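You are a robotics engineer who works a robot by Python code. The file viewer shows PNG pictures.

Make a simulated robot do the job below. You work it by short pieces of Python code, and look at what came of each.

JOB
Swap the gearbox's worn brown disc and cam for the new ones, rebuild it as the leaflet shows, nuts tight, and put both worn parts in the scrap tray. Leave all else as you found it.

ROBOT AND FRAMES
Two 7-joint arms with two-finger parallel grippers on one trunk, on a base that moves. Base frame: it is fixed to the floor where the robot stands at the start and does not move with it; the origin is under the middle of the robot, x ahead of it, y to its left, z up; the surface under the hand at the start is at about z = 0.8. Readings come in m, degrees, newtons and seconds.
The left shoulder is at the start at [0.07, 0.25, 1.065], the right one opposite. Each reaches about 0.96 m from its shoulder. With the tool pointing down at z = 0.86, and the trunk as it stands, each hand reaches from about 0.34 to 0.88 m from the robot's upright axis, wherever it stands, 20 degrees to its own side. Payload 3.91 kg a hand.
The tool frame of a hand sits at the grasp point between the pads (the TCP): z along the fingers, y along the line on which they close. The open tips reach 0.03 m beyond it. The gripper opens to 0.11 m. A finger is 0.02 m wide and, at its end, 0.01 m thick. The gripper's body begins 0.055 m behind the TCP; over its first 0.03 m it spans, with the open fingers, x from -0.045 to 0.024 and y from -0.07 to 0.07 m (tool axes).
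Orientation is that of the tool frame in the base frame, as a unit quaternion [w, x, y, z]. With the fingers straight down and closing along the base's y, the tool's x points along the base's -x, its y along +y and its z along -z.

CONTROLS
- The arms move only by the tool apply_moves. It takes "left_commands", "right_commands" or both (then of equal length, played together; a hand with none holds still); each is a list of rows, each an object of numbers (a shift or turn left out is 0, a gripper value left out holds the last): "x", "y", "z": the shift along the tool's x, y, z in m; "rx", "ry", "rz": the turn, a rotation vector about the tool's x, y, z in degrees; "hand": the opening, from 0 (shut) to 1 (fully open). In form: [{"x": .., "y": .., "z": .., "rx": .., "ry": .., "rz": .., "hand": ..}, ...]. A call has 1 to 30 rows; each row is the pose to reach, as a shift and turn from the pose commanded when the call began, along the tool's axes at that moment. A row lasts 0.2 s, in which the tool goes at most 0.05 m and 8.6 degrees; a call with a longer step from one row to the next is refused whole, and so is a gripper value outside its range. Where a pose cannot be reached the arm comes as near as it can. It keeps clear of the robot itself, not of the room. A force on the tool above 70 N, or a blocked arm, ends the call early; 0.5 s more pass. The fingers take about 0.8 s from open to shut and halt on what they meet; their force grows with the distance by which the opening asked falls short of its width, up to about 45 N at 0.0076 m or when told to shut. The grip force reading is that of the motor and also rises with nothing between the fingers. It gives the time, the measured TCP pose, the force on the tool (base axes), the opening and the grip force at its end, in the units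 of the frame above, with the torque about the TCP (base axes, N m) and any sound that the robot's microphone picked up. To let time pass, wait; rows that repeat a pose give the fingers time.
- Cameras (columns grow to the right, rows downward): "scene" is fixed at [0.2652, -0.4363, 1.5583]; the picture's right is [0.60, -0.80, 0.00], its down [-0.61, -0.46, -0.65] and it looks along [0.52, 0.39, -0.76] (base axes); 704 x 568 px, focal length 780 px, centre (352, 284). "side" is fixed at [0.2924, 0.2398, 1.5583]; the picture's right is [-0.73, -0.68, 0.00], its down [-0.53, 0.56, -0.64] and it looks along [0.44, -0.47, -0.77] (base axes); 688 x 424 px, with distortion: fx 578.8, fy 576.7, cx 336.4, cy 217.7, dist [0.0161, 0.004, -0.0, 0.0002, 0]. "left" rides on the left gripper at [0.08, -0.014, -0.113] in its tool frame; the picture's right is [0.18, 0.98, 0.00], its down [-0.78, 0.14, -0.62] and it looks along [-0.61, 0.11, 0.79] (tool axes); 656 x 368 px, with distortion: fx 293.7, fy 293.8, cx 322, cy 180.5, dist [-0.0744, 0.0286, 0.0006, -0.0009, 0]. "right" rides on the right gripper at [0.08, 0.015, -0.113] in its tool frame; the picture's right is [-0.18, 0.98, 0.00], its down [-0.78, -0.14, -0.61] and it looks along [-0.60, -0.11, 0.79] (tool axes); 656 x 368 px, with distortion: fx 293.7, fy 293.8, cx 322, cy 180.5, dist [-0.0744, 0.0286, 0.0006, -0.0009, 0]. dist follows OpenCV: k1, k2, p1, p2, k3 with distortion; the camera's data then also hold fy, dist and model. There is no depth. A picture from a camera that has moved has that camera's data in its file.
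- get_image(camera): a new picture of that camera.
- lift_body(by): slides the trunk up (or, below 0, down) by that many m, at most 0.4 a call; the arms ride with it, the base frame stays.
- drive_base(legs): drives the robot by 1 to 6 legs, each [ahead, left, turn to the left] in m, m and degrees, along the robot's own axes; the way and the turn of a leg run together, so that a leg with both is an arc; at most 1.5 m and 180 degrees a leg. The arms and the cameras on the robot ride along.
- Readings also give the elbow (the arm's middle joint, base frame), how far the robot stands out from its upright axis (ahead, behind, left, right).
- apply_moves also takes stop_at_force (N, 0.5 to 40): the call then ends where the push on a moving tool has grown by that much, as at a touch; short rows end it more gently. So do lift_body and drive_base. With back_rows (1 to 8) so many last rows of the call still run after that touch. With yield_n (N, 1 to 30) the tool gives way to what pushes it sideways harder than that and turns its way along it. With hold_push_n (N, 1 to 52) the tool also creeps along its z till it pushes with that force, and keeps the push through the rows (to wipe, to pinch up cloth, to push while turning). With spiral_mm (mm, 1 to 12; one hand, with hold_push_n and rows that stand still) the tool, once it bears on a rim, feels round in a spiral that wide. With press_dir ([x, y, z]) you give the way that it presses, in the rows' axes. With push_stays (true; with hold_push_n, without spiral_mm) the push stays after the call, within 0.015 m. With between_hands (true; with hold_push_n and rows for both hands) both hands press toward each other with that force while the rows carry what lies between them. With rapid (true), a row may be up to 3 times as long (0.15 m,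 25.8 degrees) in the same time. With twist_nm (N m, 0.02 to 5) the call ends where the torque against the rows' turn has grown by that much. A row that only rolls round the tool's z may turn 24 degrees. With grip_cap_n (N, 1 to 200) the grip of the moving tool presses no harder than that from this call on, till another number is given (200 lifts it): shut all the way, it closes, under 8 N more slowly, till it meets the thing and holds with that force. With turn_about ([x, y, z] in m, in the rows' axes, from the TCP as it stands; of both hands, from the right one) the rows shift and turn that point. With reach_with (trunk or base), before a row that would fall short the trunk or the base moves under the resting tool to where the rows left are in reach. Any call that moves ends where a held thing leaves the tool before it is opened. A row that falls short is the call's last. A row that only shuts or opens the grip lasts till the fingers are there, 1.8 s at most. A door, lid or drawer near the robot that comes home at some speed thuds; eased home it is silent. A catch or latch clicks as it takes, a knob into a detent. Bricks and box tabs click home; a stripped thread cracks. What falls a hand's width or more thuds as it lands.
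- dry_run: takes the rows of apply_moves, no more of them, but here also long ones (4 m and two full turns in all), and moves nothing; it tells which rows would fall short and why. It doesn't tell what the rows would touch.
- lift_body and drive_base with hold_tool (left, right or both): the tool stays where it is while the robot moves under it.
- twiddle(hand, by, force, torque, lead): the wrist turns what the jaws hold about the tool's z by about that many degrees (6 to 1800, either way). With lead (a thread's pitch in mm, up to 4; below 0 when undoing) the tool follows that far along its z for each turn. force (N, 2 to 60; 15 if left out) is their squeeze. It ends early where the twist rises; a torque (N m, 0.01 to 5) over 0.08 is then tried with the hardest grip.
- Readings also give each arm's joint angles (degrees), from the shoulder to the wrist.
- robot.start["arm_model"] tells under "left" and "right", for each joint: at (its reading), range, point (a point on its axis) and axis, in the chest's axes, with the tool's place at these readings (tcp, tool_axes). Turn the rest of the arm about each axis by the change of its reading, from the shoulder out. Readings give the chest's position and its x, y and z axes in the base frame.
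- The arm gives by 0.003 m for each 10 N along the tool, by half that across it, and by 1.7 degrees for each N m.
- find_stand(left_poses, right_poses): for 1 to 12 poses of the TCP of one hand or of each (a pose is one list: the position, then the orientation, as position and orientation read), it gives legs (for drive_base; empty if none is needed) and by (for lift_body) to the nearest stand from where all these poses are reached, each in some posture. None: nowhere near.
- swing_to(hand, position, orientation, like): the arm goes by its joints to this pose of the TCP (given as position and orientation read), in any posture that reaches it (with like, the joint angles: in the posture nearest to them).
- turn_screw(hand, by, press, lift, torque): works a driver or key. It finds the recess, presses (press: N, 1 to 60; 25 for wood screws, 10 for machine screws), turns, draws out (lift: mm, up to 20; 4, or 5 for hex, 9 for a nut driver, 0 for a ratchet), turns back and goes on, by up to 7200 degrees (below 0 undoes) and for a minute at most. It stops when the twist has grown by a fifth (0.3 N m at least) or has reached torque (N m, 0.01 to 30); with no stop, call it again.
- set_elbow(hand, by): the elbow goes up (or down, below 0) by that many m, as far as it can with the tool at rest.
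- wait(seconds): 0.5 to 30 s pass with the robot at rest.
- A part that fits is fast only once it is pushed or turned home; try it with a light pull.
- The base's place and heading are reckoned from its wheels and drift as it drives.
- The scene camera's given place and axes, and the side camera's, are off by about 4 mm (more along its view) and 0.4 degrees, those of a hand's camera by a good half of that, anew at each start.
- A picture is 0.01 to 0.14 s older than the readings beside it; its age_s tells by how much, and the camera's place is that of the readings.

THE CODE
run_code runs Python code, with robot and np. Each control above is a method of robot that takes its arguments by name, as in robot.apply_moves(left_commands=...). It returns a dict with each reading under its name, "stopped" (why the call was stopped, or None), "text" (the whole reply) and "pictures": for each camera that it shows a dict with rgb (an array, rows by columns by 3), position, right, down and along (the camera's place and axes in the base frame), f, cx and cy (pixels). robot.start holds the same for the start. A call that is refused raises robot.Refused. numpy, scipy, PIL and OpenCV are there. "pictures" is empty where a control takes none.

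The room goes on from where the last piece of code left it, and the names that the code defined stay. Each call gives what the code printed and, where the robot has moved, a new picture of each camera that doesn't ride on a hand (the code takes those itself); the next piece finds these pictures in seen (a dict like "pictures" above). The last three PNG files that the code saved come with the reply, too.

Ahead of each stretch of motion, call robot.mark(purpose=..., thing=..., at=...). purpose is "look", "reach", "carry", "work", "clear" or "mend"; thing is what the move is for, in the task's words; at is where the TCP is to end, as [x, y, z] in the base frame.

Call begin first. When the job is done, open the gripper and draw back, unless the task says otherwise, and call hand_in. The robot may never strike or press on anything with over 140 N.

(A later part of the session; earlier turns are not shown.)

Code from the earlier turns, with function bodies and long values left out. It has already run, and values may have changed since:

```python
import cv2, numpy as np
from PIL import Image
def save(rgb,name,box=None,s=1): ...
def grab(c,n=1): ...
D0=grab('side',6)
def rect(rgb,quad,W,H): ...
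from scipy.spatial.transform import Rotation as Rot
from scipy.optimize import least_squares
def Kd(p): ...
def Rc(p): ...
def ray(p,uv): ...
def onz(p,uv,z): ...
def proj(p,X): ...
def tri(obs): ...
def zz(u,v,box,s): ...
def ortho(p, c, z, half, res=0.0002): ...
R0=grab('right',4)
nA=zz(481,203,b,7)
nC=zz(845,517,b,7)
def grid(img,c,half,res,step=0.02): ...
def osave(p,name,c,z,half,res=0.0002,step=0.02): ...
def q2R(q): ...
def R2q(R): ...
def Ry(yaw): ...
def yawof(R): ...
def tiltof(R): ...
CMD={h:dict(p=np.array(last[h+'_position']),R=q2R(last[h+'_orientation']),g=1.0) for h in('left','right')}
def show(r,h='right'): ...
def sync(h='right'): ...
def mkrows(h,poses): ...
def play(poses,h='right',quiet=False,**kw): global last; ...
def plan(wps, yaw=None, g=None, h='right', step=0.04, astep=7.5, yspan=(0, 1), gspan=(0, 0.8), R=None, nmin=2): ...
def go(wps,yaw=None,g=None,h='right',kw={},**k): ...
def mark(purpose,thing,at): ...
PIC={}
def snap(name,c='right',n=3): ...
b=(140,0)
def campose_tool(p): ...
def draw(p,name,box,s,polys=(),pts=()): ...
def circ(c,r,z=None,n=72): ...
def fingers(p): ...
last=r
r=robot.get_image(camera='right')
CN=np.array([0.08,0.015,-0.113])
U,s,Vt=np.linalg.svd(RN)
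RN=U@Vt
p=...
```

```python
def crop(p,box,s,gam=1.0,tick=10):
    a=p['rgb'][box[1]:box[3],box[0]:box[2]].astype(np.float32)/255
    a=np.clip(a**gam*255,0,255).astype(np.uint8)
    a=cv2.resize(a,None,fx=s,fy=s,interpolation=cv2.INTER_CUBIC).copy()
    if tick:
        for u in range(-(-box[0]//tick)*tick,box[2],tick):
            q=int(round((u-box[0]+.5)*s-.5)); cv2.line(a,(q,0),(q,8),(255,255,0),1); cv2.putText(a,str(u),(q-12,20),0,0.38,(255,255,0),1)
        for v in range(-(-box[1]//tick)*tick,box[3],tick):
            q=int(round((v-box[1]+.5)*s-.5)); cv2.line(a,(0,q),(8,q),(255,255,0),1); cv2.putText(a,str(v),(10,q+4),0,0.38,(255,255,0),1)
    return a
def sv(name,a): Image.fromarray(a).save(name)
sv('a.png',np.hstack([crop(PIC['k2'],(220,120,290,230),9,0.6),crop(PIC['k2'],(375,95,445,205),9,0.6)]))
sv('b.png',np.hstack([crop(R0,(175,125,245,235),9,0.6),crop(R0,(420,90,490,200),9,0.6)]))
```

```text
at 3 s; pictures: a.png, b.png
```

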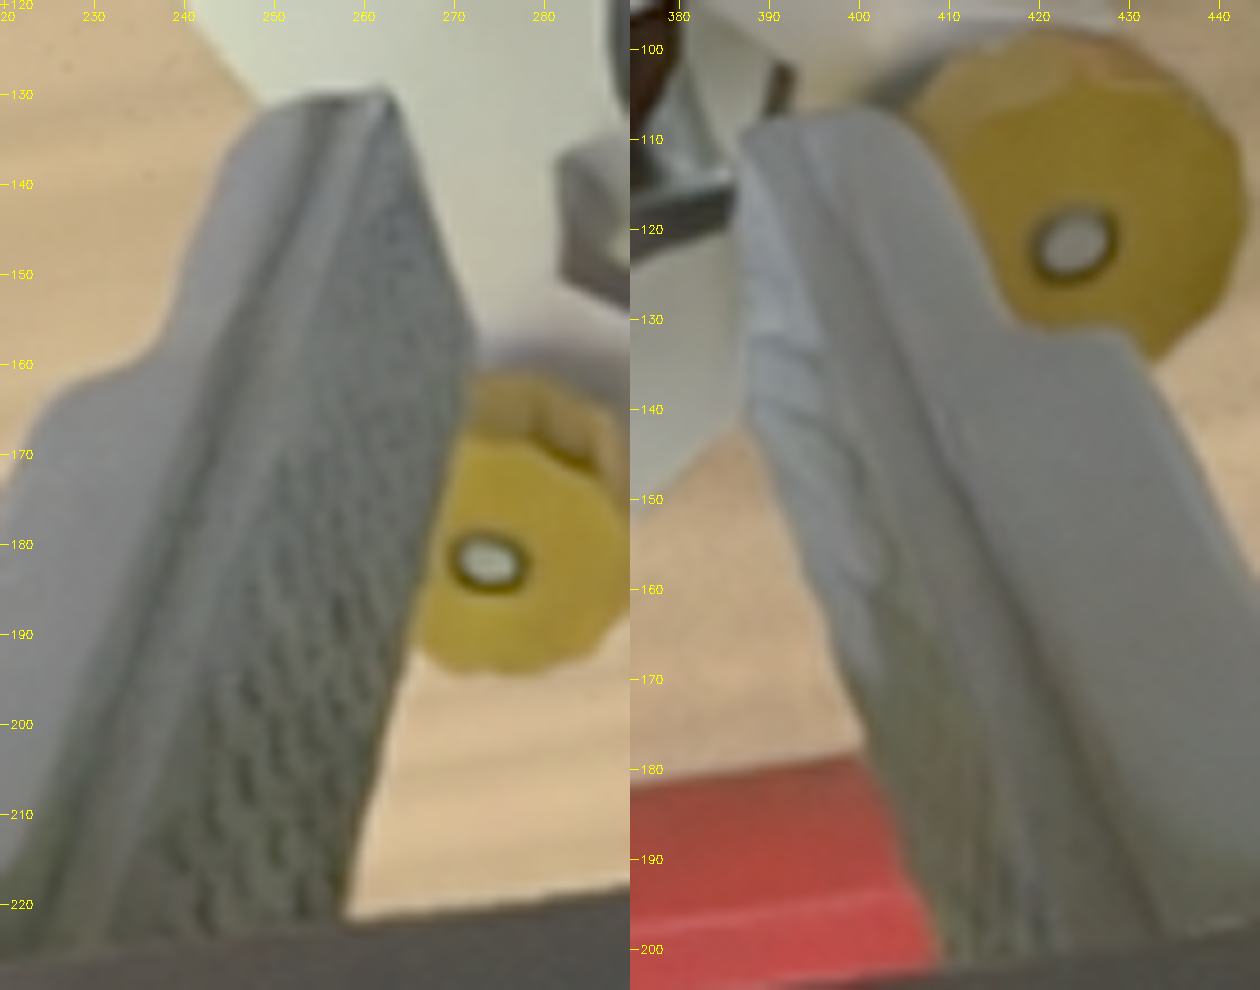

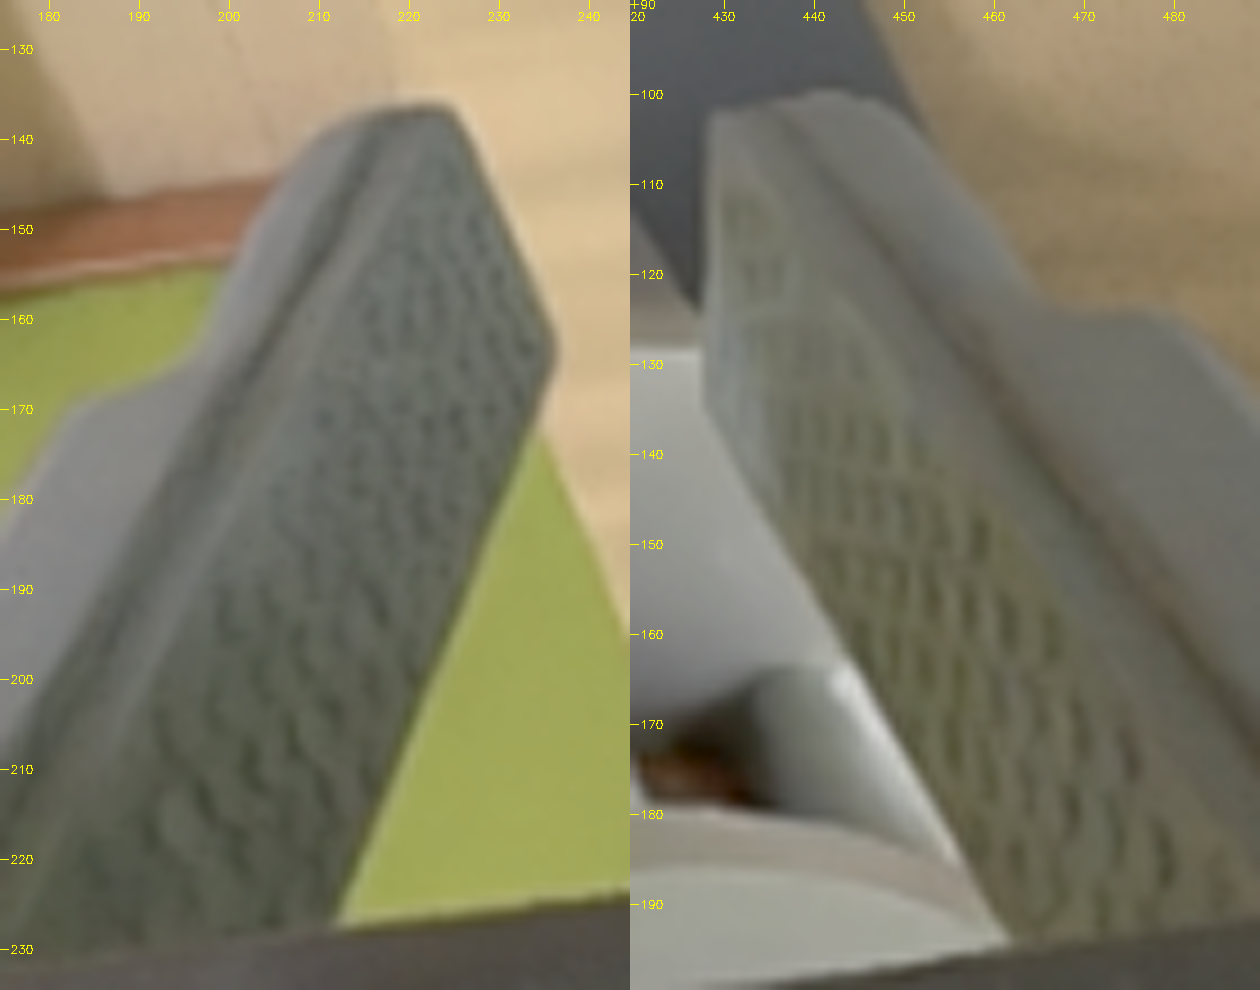

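```python
FO=[(0.0657,-1,(262.9,129.2),(273.0,157.7),(257.7,221.5)),(0.0657,1,(386.3,109.0),(387.4,141.2),(409.3,202.3)),
    (0.11,-1,(224.8,136.0),(236.9,164.0),(212.0,227.5)),(0.11,1,(428.2,101.8),(427.5,134.5),(461.8,194.2))]
def camat(p,pos,R):
    q=dict(p); q['position']=pos; q['right'],q['down'],q['along']=R[:,0],R[:,1],R[:,2]; return q
def fres(x,FO=FO,CN=CN,RN=RN,base=R0):
    c=camat(base,CN+x[:3]*1e-3,Rot.from_rotvec(x[3:6],degrees=True).as_matrix()@RN)
    hw=0.01+x[6]*1e-3; tz=0.03+x[7]*1e-3; res=[]
    for o,s,a,b_,e in FO:
        y=s*(o+x[8]*1e-3)/2
        uv=proj(c,[[hw,y,tz],[-hw,y,tz],[-hw,y,-0.012],[-hw,y,-0.02]])
        d=uv[3]-uv[2]; n=np.array([-d[1],d[0]])/np.linalg.norm(d)
        res+=list((uv[0]-a)/0.5)+list((uv[1]-b_)/0.5)+[(e-uv[2])@n/0.4]
    return np.r_[res,x[:3]/2.5,x[3:6]/0.3,x[6:9]/np.array([0.5,0.3,0.5])]
s=least_squares(fres,np.zeros(9)); print(s.x, s.fun); print(np.sqrt(np.diag(np.linalg.inv(s.jac.T@s.jac))))
XC=s.x.copy()
def fix(p,x=None):
    # corrected camera; tool pose taken from the camera's given pose
    x=XC if x is None else x
    R=Rc(p)@RN.T; t=p['position']-R@CN
    q=camat(p,t+R@(CN+x[:3]*1e-3),R@Rot.from_rotvec(x[3:6],degrees=True).as_matrix()@RN)
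    q['tp_read']=p['tp']; q['tp']=t; q['tR']=R; return q
sv('a.png',crop(PIC['k2'],(190,0,450,200),6,1,10))
sv('b.png',crop(PIC['k1'],(230,0,460,210),6,1,10))
```

```text
[-1.7126 -3.1308  0.6912 -0.0503  0.0662  0.0457 -0.3593 -0.0102  0.5521] [ 0.3011 -0.0901 -0.2184  1.1398  0.6959 -1.0341 -0.3512  0.3817 -1.2939 -0.5824  0.012  -0.3665  0.047  -0.0538 -0.4002  0.9033  0.5727  0.0261
  0.1    -0.0962 -0.685  -1.2523  0.2765 -0.1677  0.2206  0.1523 -0.7186 -0.0342  1.1043]
[0.55   0.4766 0.7646 0.1344 0.208  0.1402 0.1028 0.298  0.3592]
at 3 s; pictures: a.png, b.png
```

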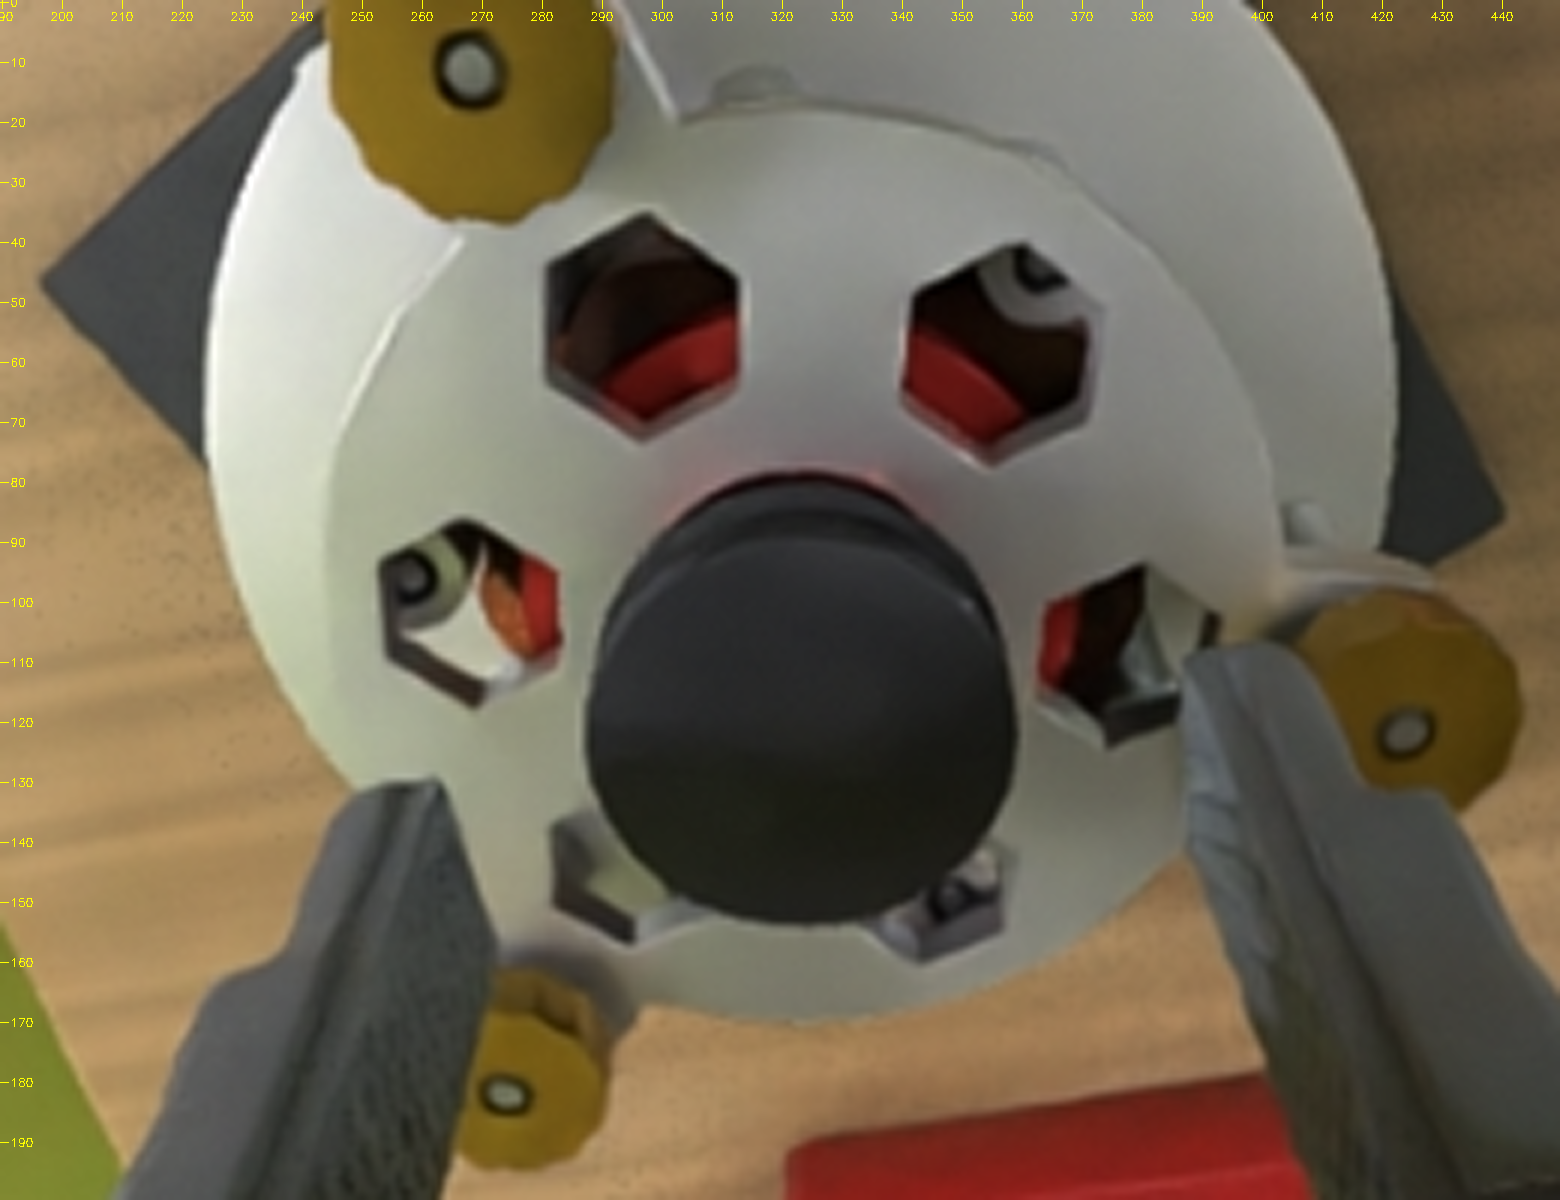

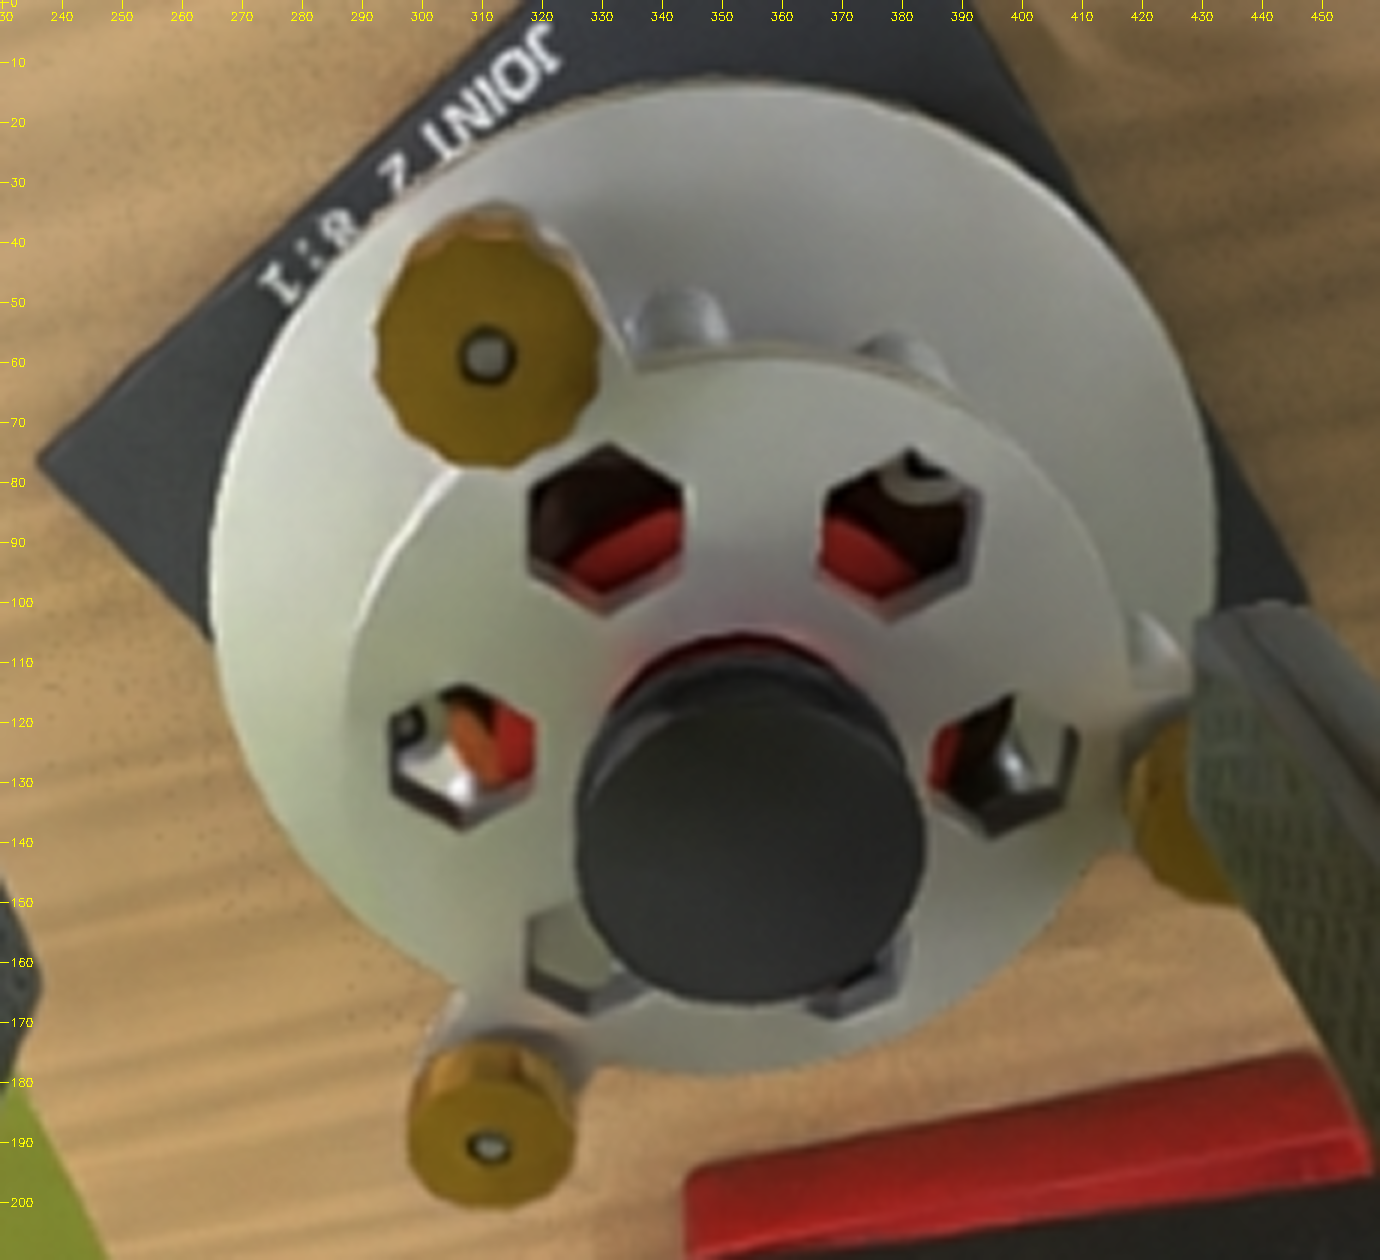

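```python
OBS={}
def addobs(view,box,s,d):
    for k,(u,v) in d.items(): OBS.setdefault(k,{})[view]=zz(u,v,box,s)
def lst(pre,L): return {pre+str(i):uv for i,uv in enumerate(L) if uv}
addobs('k2',(190,0),6,dict(sC=(471,71),sB=(1407,733),sA=(506,1096),pD=(40,284),pE=(1506,516),
 **lst('h1',[(646,211),(741,271),(743,383),(643,444),(545,382),(543,267)]),
 **lst('h2',[(1024,241),(1107,308),(1093,411),(991,468),(899,405),(912,292)]),
 **lst('h6',[(464,517),(559,567),(565,663),(473,710),(384,662),(377,565)]),
 **lst('h3',[(1143,563),(1222,614),None,(1109,751),(1034,703),(1047,605)])))
addobs('k1',(230,0),6,dict(sC=(487,358),sA=(489,1146),pD=(35,461),
 **lst('h1',[(607,442),(686,488),(686,575),(603,619),(527,574),(527,488)]),
 **lst('h2',[(912,447),(987,497),(971,581),(889,624),(816,577),(828,489)]),
 **lst('h6',[(462,683),(535,720),(537,795),(463,832),(389,794),(388,719)]),
 **lst('h3',[(1014,693),(1080,732),(1064,804),(991,840),(927,801),(940,728)])))
addobs('R0',(270,50),6,dict(sC=(727,860),pD=(85,652),pF=(962,68)))
F={k:fix(PIC[k]) for k in('R0','k1','k2')}
for k,o in OBS.items():
    if len(o)>1: print(k,*tri([(F[v],uv) for v,uv in o.items()]))
for z in(0.911,0.913,0.915):
    Q=np.array([onz(F['k2'],OBS[k]['k2'],z) for k in('sA','sB','sC')]); print(z,Q[:,:2].ravel(),Q.mean(0),np.linalg.norm(Q-Q.mean(0),axis=1))
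print(F['k2']['tp'])
```

```text
sC [ 0.4793 -0.3567  0.9118] [array([0.2, 1.1]), array([-0.9, -0.5]), array([ 0.9, -0.2])]
sA [ 0.5881 -0.3837  0.9149] [array([ 0. , -0.1]), array([-0. ,  0.1])]
pD [ 0.504  -0.4473  0.8096] [array([-0.1,  0. ]), array([ 0.1, -0. ]), array([-0., -0.])]
h10 [ 0.4946 -0.3453  0.9029] [array([-0.3,  0.3]), array([ 0.3, -0.2])]
h11 [ 0.5007 -0.3371  0.9072] [array([-0.3,  0.3]), array([ 0.3, -0.2])]
h12 [ 0.511 -0.339  0.908] [array([-0.5,  0.4]), array([ 0.4, -0.3])]
h13 [ 0.5167 -0.3507  0.9024] [array([-0.2,  0.2]), array([ 0.1, -0.2])]
h14 [ 0.5082 -0.3587  0.9039] [array([-0.,  0.]), array([ 0., -0.])]
h15 [ 0.4974 -0.356   0.9047] [array([-0.1,  0.1]), array([ 0.1, -0.1])]
h20 [ 0.5041 -0.3095  0.9007] [array([-0.2,  0.1]), array([ 0.2, -0.1])]
h21 [ 0.5103 -0.3023  0.906 ] [array([ 0.3, -0.2]), array([-0.2,  0.1])]
h22 [ 0.5197 -0.3051  0.9077] [array([-0.3,  0.2]), array([ 0.3, -0.1])]
h23 [ 0.5252 -0.3154  0.9031] [array([-0.,  0.]), array([ 0., -0.])]
h24 [ 0.517  -0.3237  0.9032] [array([ 0.2, -0.1]), array([-0.2,  0.1])]
h25 [ 0.5062 -0.3208  0.9033] [array([ 0.3, -0.2]), array([-0.3,  0.2])]
h60 [ 0.5191 -0.3698  0.9074] [array([ 0., -0.]), array([-0.,  0.])]
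h61 [ 0.527  -0.362   0.9055] [array([-0.2,  0.2]), array([ 0.1, -0.2])]
h62 [ 0.5384 -0.3645  0.9041] [array([-0.2,  0.3]), array([ 0.2, -0.2])]
h63 [ 0.5416 -0.3758  0.9047] [array([ 0. , -0.1]), array([-0. ,  0.1])]
h64 [ 0.5352 -0.3847  0.9019] [array([ 0.1, -0.2]), array([-0.1,  0.2])]
h65 [ 0.5234 -0.3812  0.9041] [array([ 0.2, -0.2]), array([-0.1,  0.2])]
h30 [ 0.5382 -0.3005  0.9034] [array([-0.1,  0.1]), array([ 0.1, -0.1])]
h31 [ 0.5442 -0.2928  0.9061] [array([-0.2,  0.1]), array([ 0.2, -0.1])]
h33 [ 0.5608 -0.3053  0.9017] [array([ 0.3, -0.2]), array([-0.2,  0.2])]
h34 [ 0.5557 -0.3129  0.8968] [array([ 0.4, -0.3]), array([-0.3,  0.3])]
h35 [ 0.5402 -0.311   0.9053] [array([ 0.3, -0.2]), array([-0.2,  0.2])]
0.911 [ 0.5911 -0.3852  0.5593 -0.2738  0.4788 -0.3568] [ 0.5431 -0.3386  0.911 ] [0.0669 0.0668 0.0668]
0.913 [ 0.5896 -0.3845  0.5582 -0.2743  0.4786 -0.3565] [ 0.5421 -0.3384  0.913 ] [0.0661 0.0661 0.066 ]
0.915 [ 0.5881 -0.3838  0.5571 -0.2749  0.4784 -0.3561] [ 0.5412 -0.3383  0.915 ] [0.0654 0.0653 0.0652]
[ 0.5399 -0.3363  0.9737]
at 3 s; pictures: none, as the robot has not moved
```

```python
from scipy.ndimage import map_coordinates, gaussian_filter
def edgefit(p,model,x0,chan=None,rng=3.0,iters=3,sign=0,mask=None,prior=None,minstr=4,ret=False):
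    # model(x)-> list of (n,3) polylines; fits x so that they lie on picture edges
    img=p['rgb'].astype(np.float32)
    x=np.array(x0,float)
    for it in range(iters):
        E=[];N=[];Wt=[]
        for X in model(x):
            uv=proj(p,X); t=np.gradient(uv,axis=0); n=np.c_[t[:,1],-t[:,0]]; n/=np.linalg.norm(n,axis=1)[:,None]+1e-12
            d=np.arange(-rng,rng+1e-6,0.1) if it==0 else np.arange(-min(rng,1.8),min(rng,1.8)+1e-6,0.1)
            def samp(dd):
                Q=uv[:,None,:]+n[:,None,:]*dd[None,:,None]
                if chan is not None: return map_coordinates(chan(img),[Q[...,1],Q[...,0]],order=3,mode='nearest')[...,None]
                return np.stack([map_coordinates(img[...,c],[Q[...,1],Q[...,0]],order=3,mode='nearest') for c in range(3)],-1)
            G=samp(d+0.6)-samp(d-0.6)
            g=np.linalg.norm(G,axis=-1) if sign==0 else sign*G.mean(-1)
            i=g.argmax(1); st=g.max(1)
            w=((st>minstr)&(i>0)&(i<len(d)-1)&(uv[:,0]>1)&(uv[:,1]>1)&(uv[:,0]<img.shape[1]-2)&(uv[:,1]<img.shape[0]-2)).astype(float)
            if mask is not None: w*=mask(uv)
            E.append(uv+n*d[i][:,None]);N.append(n);Wt.append(w)
        E=np.vstack(E);N=np.vstack(N);Wt=np.concatenate(Wt)
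        def f(x):
            uv=proj(p,np.vstack(model(x))); r=((uv-E)*N).sum(1)*Wt
            return r if prior is None else np.r_[r,prior(x)]
        s=least_squares(f,x,loss='soft_l1',f_scale=0.3,x_scale='jac'); x=s.x
    r=s.fun[:len(Wt)][Wt>0]
    return x,(int(Wt.sum()),len(Wt),round(float(np.median(np.abs(r))),2))
def arc(c,r,z,a0,a1,n=40):
    t=np.radians(np.linspace(a0,a1,n)); return np.c_[c[0]+r*np.cos(t),c[1]+r*np.sin(t),np.full(n,z)]
C0=np.array([0.5421,-0.3384])
for k in('k1','k2'):
    x,i=edgefit(F[k],lambda x:[arc((C0[0],x[2]),x[0],x[1],-85,85)],[0.021,0.928,C0[1]],rng=5); print(k,x,i)
kr,kz=x[:2]
draw(F['k2'],'a.png',(190,0,450,200),6,[circ(C0,kr,kz),circ(C0,kr,kz-0.014),circ(C0,0.053,0.9035)]+[circ(onz(F['k2'],OBS[k]['k2'],0.913),0.0125,0.914) for k in('sA','sB','sC')])
Dp=D0
draw(D0,'b.png',(420,140,540,260),10,[circ(C0+[0.001,0.001],kr,kz+0.002),circ(C0+[0.001,0.001],kr,kz-0.012),circ(C0+[0.001,0.001],0.053,0.9055)])
```

```text
k1 [ 0.0216  0.9265 -0.3381] (37, 40, 0.09)
k2 [ 0.0218  0.9254 -0.3385] (40, 40, 0.1)
at 3 s; pictures: a.png, b.png
```

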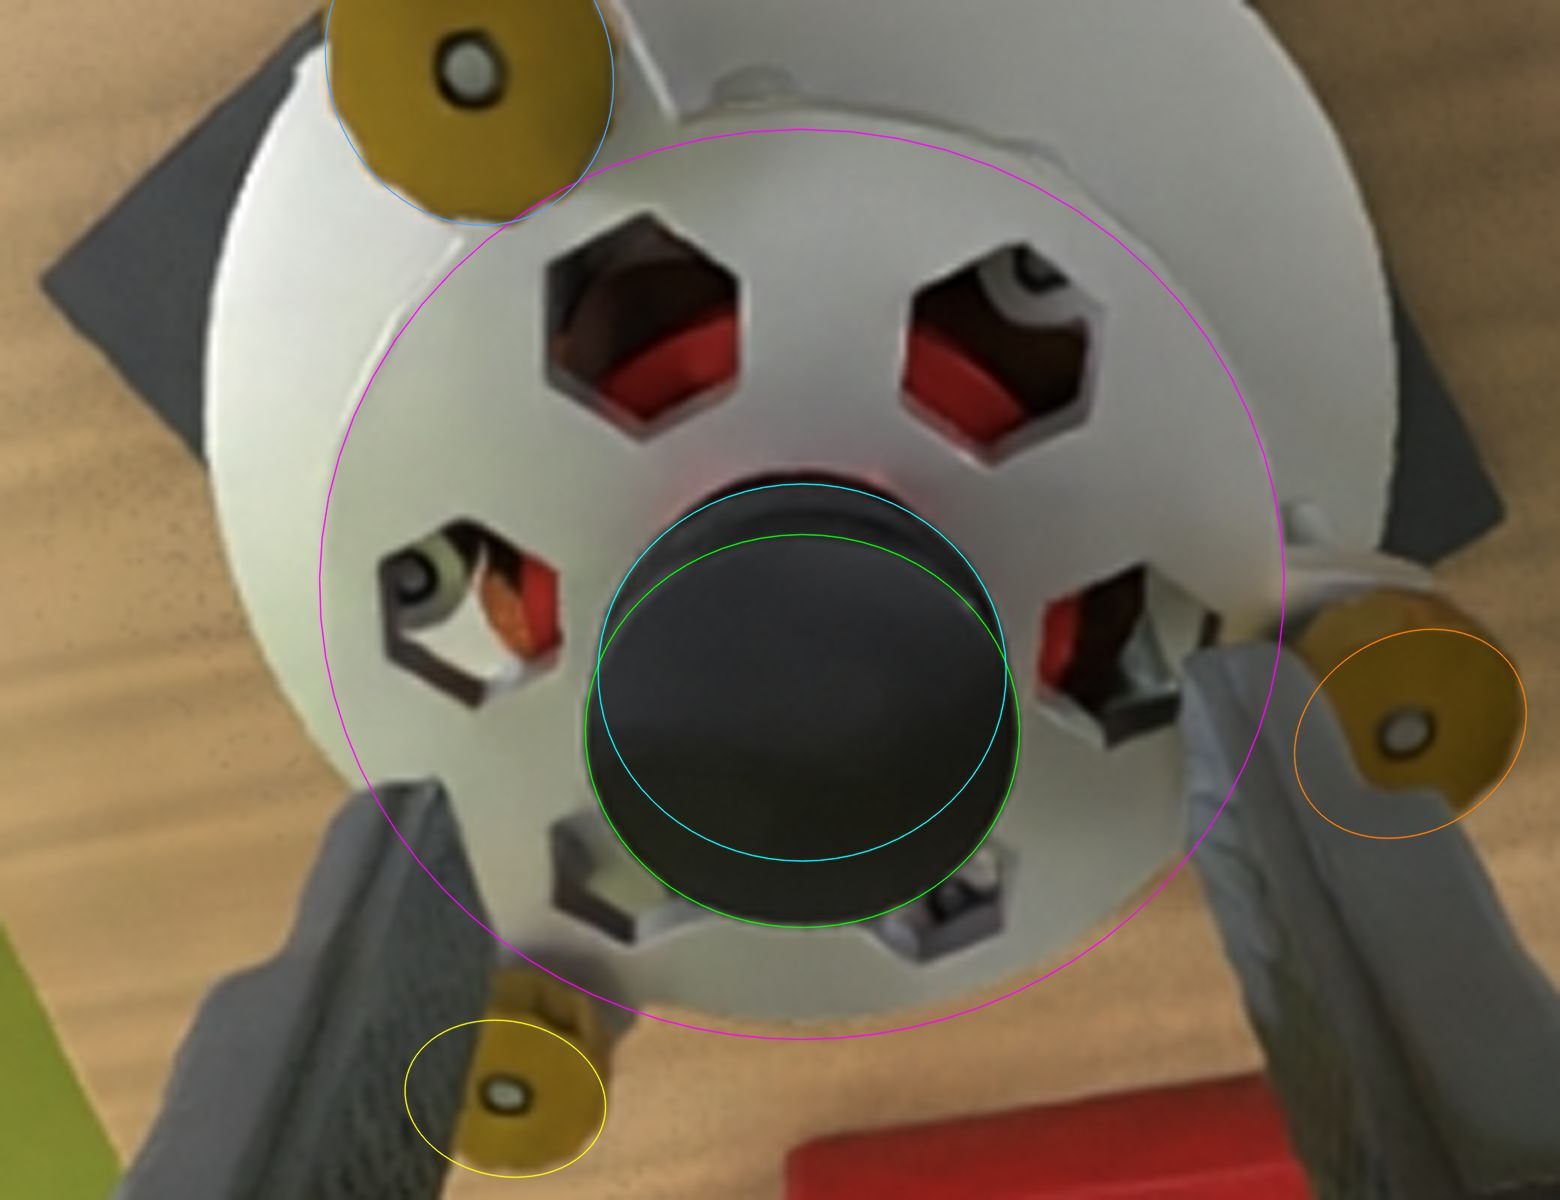

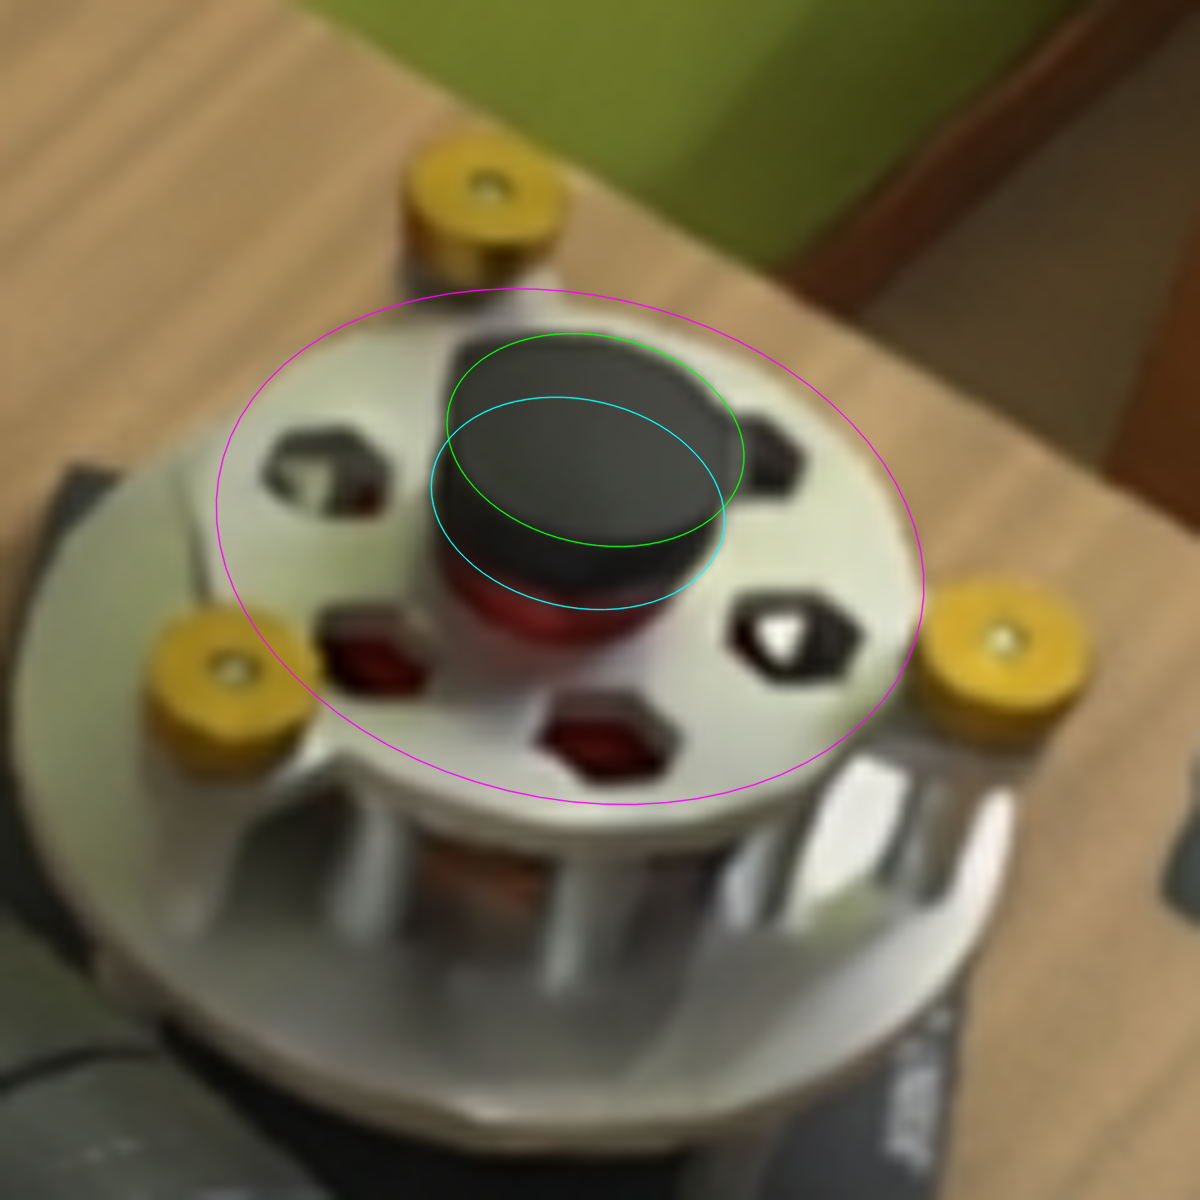

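```python
CMD['right']['p']=F['k2']['tp']+[0.0002,0,0.0003]
KN=np.array([C0[0],C0[1],0.943])
mark('reach','knob',KN)
def grip(g,h='right',n=1,**kw): return play([(CMD[h]['p'],CMD[h]['R'],g)]*n,h,**kw)
go([[C0[0],C0[1],0.96],KN],g=0.52,step=0.015)
grip(0.0)
p=snap('k3'); F['k3']=fix(p); print(F['k3']['tp'],yawof(F['k3']['tR']),tiltof(F['k3']['tR']))
draw(F['k3'],'a.png',(190,0,450,230),5,[circ(C0,0.022,0.9255)]+fingers(F['k3']))
```

```text
t 4.4 stop None | p [0.5426, -0.3365, 0.9418] yaw 0.23 tilt [-0.11 -0.23] F [0.1, 0.0, 0.7] T [-0.02, 0.03, -0.01] open 0.0581 gf 0.0 j [82.3, 60.4, -69.8, 108.9, -89.5, 103.9, -132.3]
   >> right joints allow a turn about the tool's z of: [300.0, -40.0]
t 5.7 stop None | p [0.5428, -0.3362, 0.9421] yaw 0.11 tilt [-0.11 -0.  ] F [0.9, 0.8, 1.4] T [-0.05, -0.02, 0.02] open 0.0425 gf 44.9 j [82.2, 60.4, -69.7, 108.8, -89.3, 103.9, -132.3]
   >> right joints allow a turn about the tool's z of: [300.0, -40.0]
[ 0.5424 -0.3366  0.9421] 0.15573059838279987 [-0.147   0.1692]
at 6 s; pictures: scene, side, a.png
```

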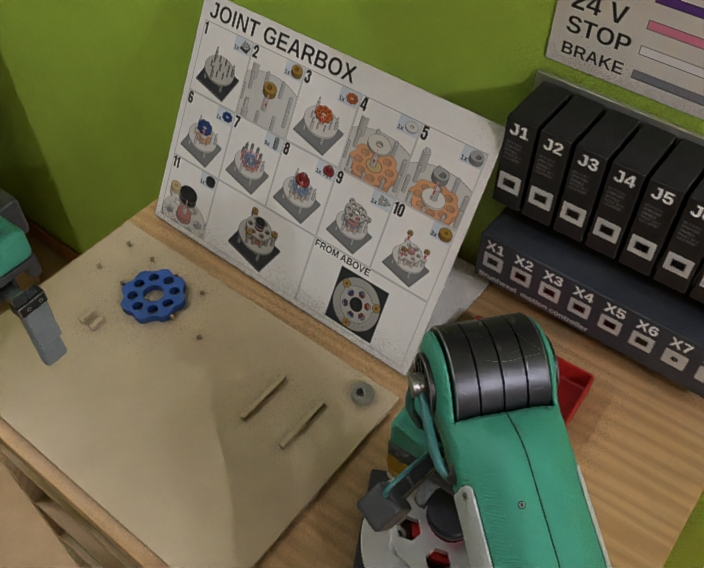

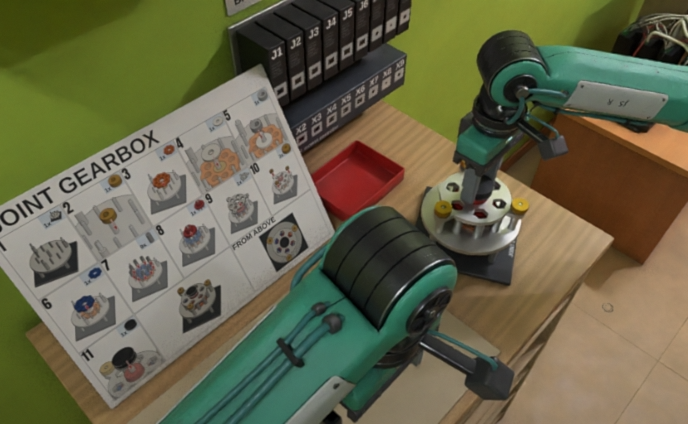

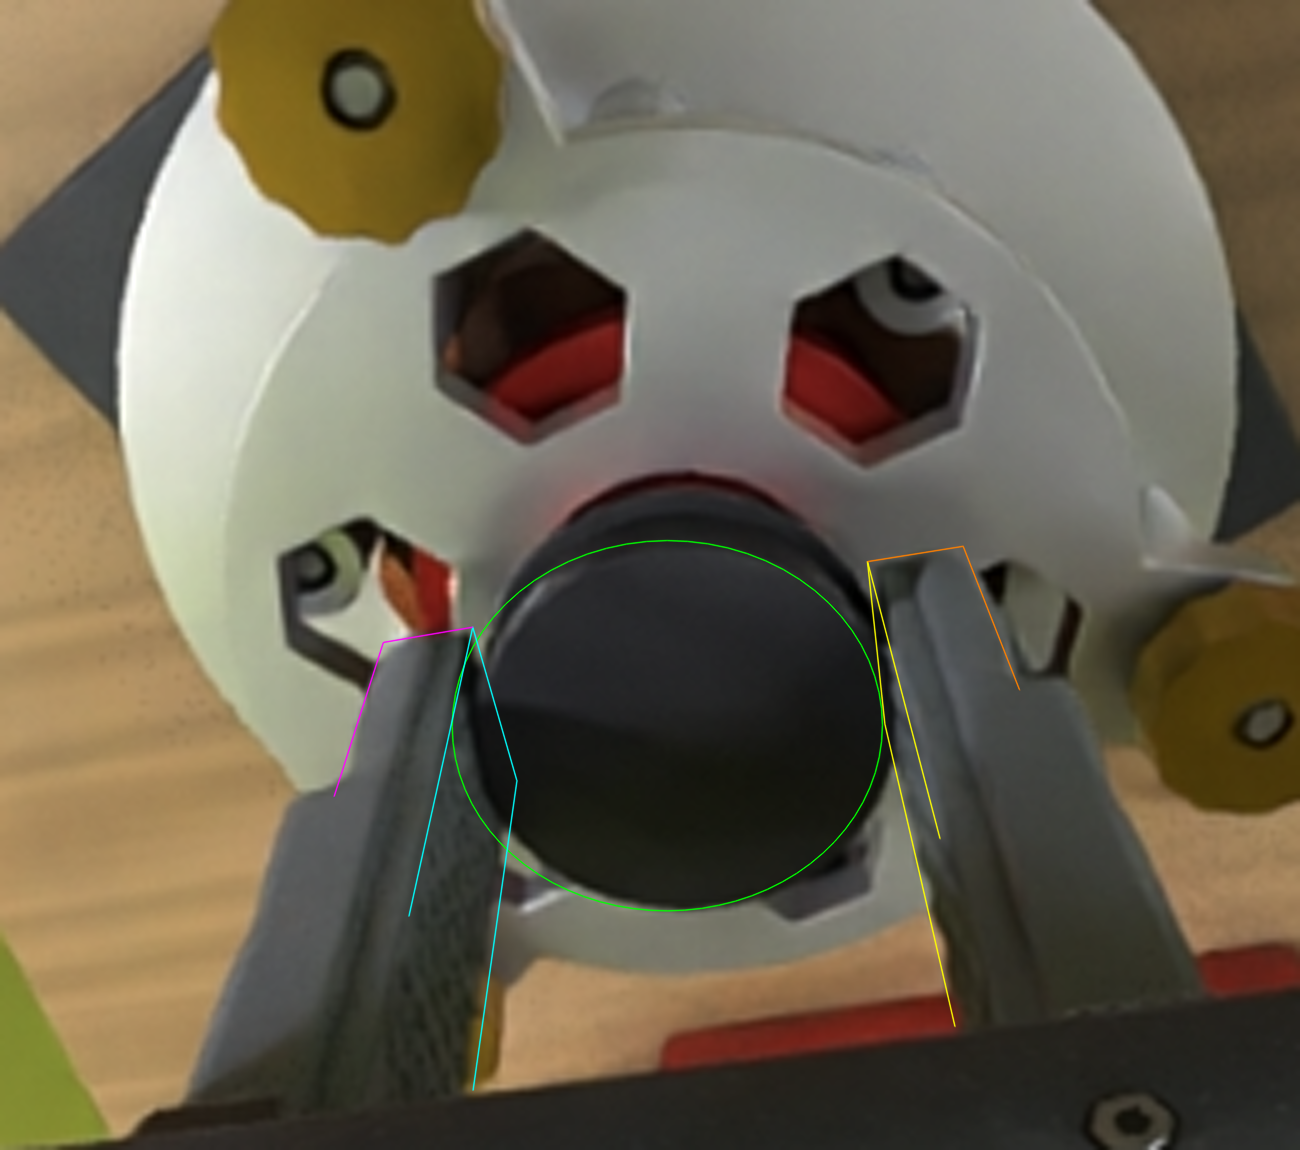

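```python
ROFF=np.array([0.0008,0.0009,-0.0008])   # reading minus my commanded frame
def play(poses,h='right',quiet=False,**kw):
    global last
    p0=CMD[h]['p'].copy(); Ra=CMD[h]['R']
    r=robot.apply_moves(**{h+'_commands':mkrows(h,poses)},**kw); last=r
    pr=np.array(r[h+'_position'])-(ROFF if h=='right' else 0); Rr=q2R(r[h+'_orientation'])
    if 'yield_n' in kw or 'spiral_mm' in kw:
        CMD[h]['p']=pr; CMD[h]['R']=Rr if 'yield_n' in kw else poses[-1][1]
    elif r['stopped']:
        # nearest point of the planned way
        best=None; pa,Rp=p0,Ra
        for p,R,g in poses:
            rv=Rot.from_matrix(R@Rp.T).as_rotvec()
            for t in np.linspace(0,1,101):
                q=pa+(np.array(p)-pa)*t; Q=Rot.from_rotvec(rv*t).as_matrix()@Rp
                e=np.linalg.norm(q-pr)+0.2*Rot.from_matrix(Q@Rr.T).magnitude()
                if best is None or e<best[0]: best=(e,q,Q)
            pa,Rp=np.array(p),R
        CMD[h]['p'],CMD[h]['R']=best[1],best[2]
        if abs(best[1][2]-pr[2])>0.001: CMD[h]['p'][2]=pr[2]
    else:
        CMD[h]['p']=np.array(poses[-1][0],float); CMD[h]['R']=poses[-1][1]
        if 'hold_push_n' in kw: CMD[h]['p'][2]=pr[2]
    if poses[-1][2] is not None: CMD[h]['g']=poses[-1][2]
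    if not quiet: show(r,h)
    return r
def show(r,h='right'):
    R=q2R(r[h+'_orientation'])
    print('t',r['t'],'stop',r['stopped'],'| p',r[h+'_position'],'d',np.round((np.array(r[h+'_position'])-CMD[h]['p'])*1e3,1),'yaw %.2f'%yawof(R),'tilt',np.round(tiltof(R),2),'F',r[h+'_force'],'T',r[h+'_ft_torque'],'open',r[h+'_opening'],'gf',r[h+'_grip_force'],'j',r[h+'_joint angles'])
    known=('t:','left_','right_','trunk','robot x','stands','chest')
    ex=[l for l in r['text'].split('\n') if not l.startswith(known)]
    if ex: print('   >>',' / '.join(ex))
def place_cam(p,t,R):
    q=camat(p,t+R@(CN+XC[:3]*1e-3),R@Rot.from_rotvec(XC[3:6],degrees=True).as_matrix()@RN); q['tp']=np.array(t); q['tR']=R; return q
def look(name,n=3):
    p=snap(name,'right',n); p['cp']=CMD['right']['p'].copy(); p['cR']=CMD['right']['R'].copy()
    f=fix(p); print(name,'cam-derived minus cmd',np.round((f['tp']-p['cp'])*1e3,1),'yaw %.2f'%yawof(f['tR']),np.round(tiltof(f['tR']),2))
    F[name]=place_cam(p,p['cp'],p['cR']); return F[name]
F['k3']=place_cam(PIC['k3'],KN,Ry(0))
def up(dz): return CMD['right']['p']+[0,0,dz]
mark('carry','knob',[0.44,-0.14,0.835])
go([up(0.03)],step=0.01,kw=dict(stop_at_force=22))
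f=look('k4'); draw(f,'a.png',(190,0,450,230),5)
```

```text
t 7.4 stop None | p [0.5432, -0.3364, 0.9714] d [ 1.1  2.  -1.6] yaw 0.11 tilt [-0.23  0.11] F [-0.8, -0.3, 0.4] T [0.01, 0.02, -0.03] open 0.0425 gf 44.7 j [84.7, 59.5, -68.2, 107.8, -87.2, 107.1, -132.0]
   >> right joints allow a turn about the tool's z of: [300.0, -40.0] / heard: pop
k4 cam-derived minus cmd [-0.3  0.9 -1.3] yaw 0.20 [-0.19  0.14]
at 7 s; pictures: scene, side, a.png
```

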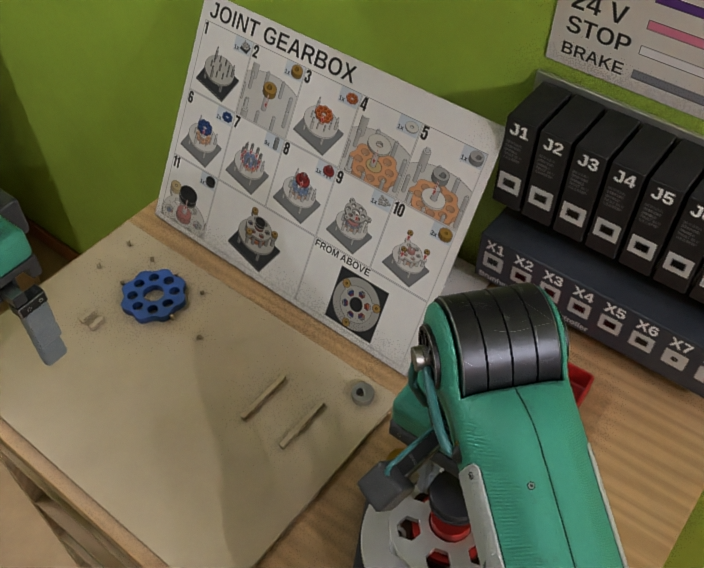

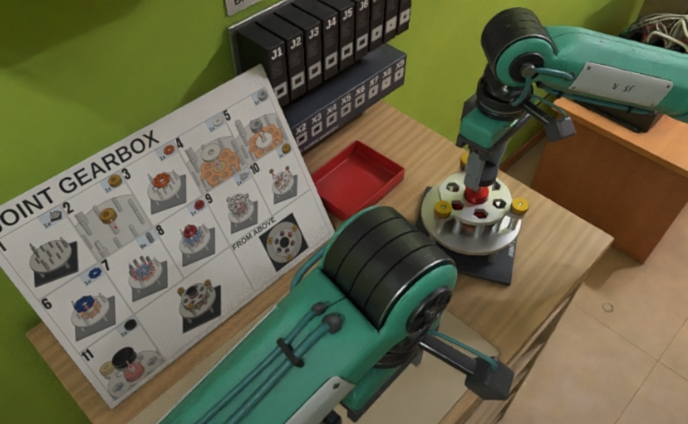

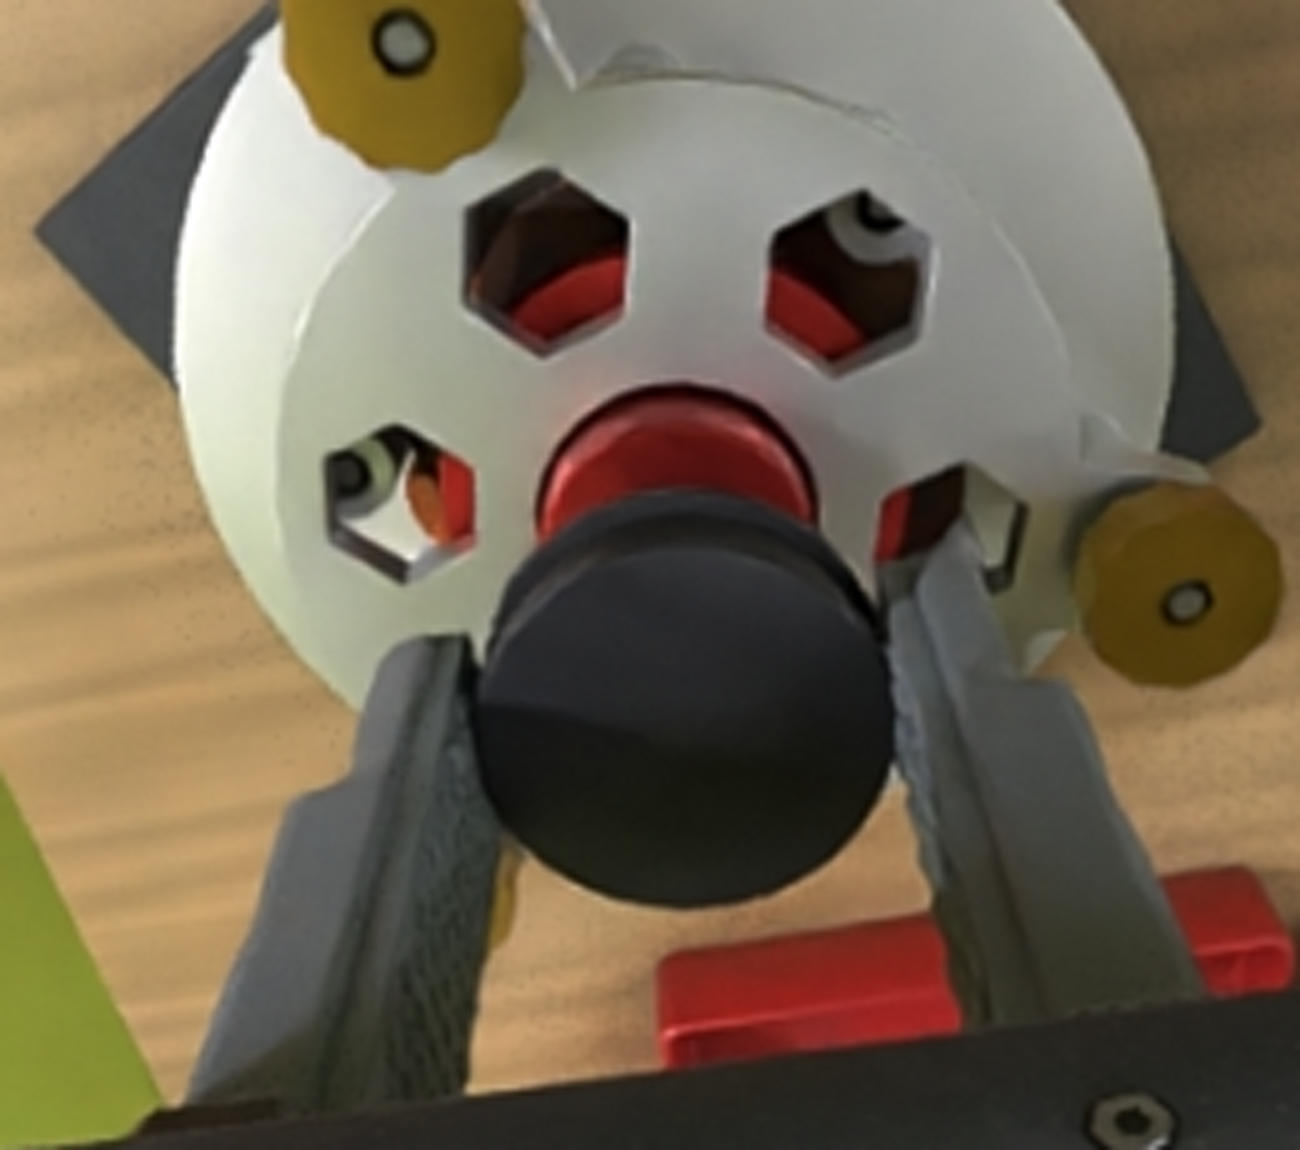

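```python
KP=np.array([0.445,-0.02])
pr=plan([[0.53,-0.30,0.985],[0.46,-0.08,0.94],[KP[0],KP[1],0.87],[KP[0],KP[1],0.848]],step=0.045)
def resample(h,wps,n,**k):
    return plan(wps,h=h,step=1,nmin=n,**k)
pl=resample('left',[[0.40,0.20,1.035],[0.35,0.36,1.02]],len(pr)-3,yaw=0)
pl+= [pl[-1]]*3
print(len(pr),len(pl),np.linalg.norm(np.diff([q[0] for q in pl],axis=0),axis=1).max())
print(robot.dry_run(left_commands=mkrows('left',pl),right_commands=mkrows('right',pr))['text'])
```

```text
13 13 0.04222010006043939
every row is in reach
at 7 s; pictures: scene, side
```

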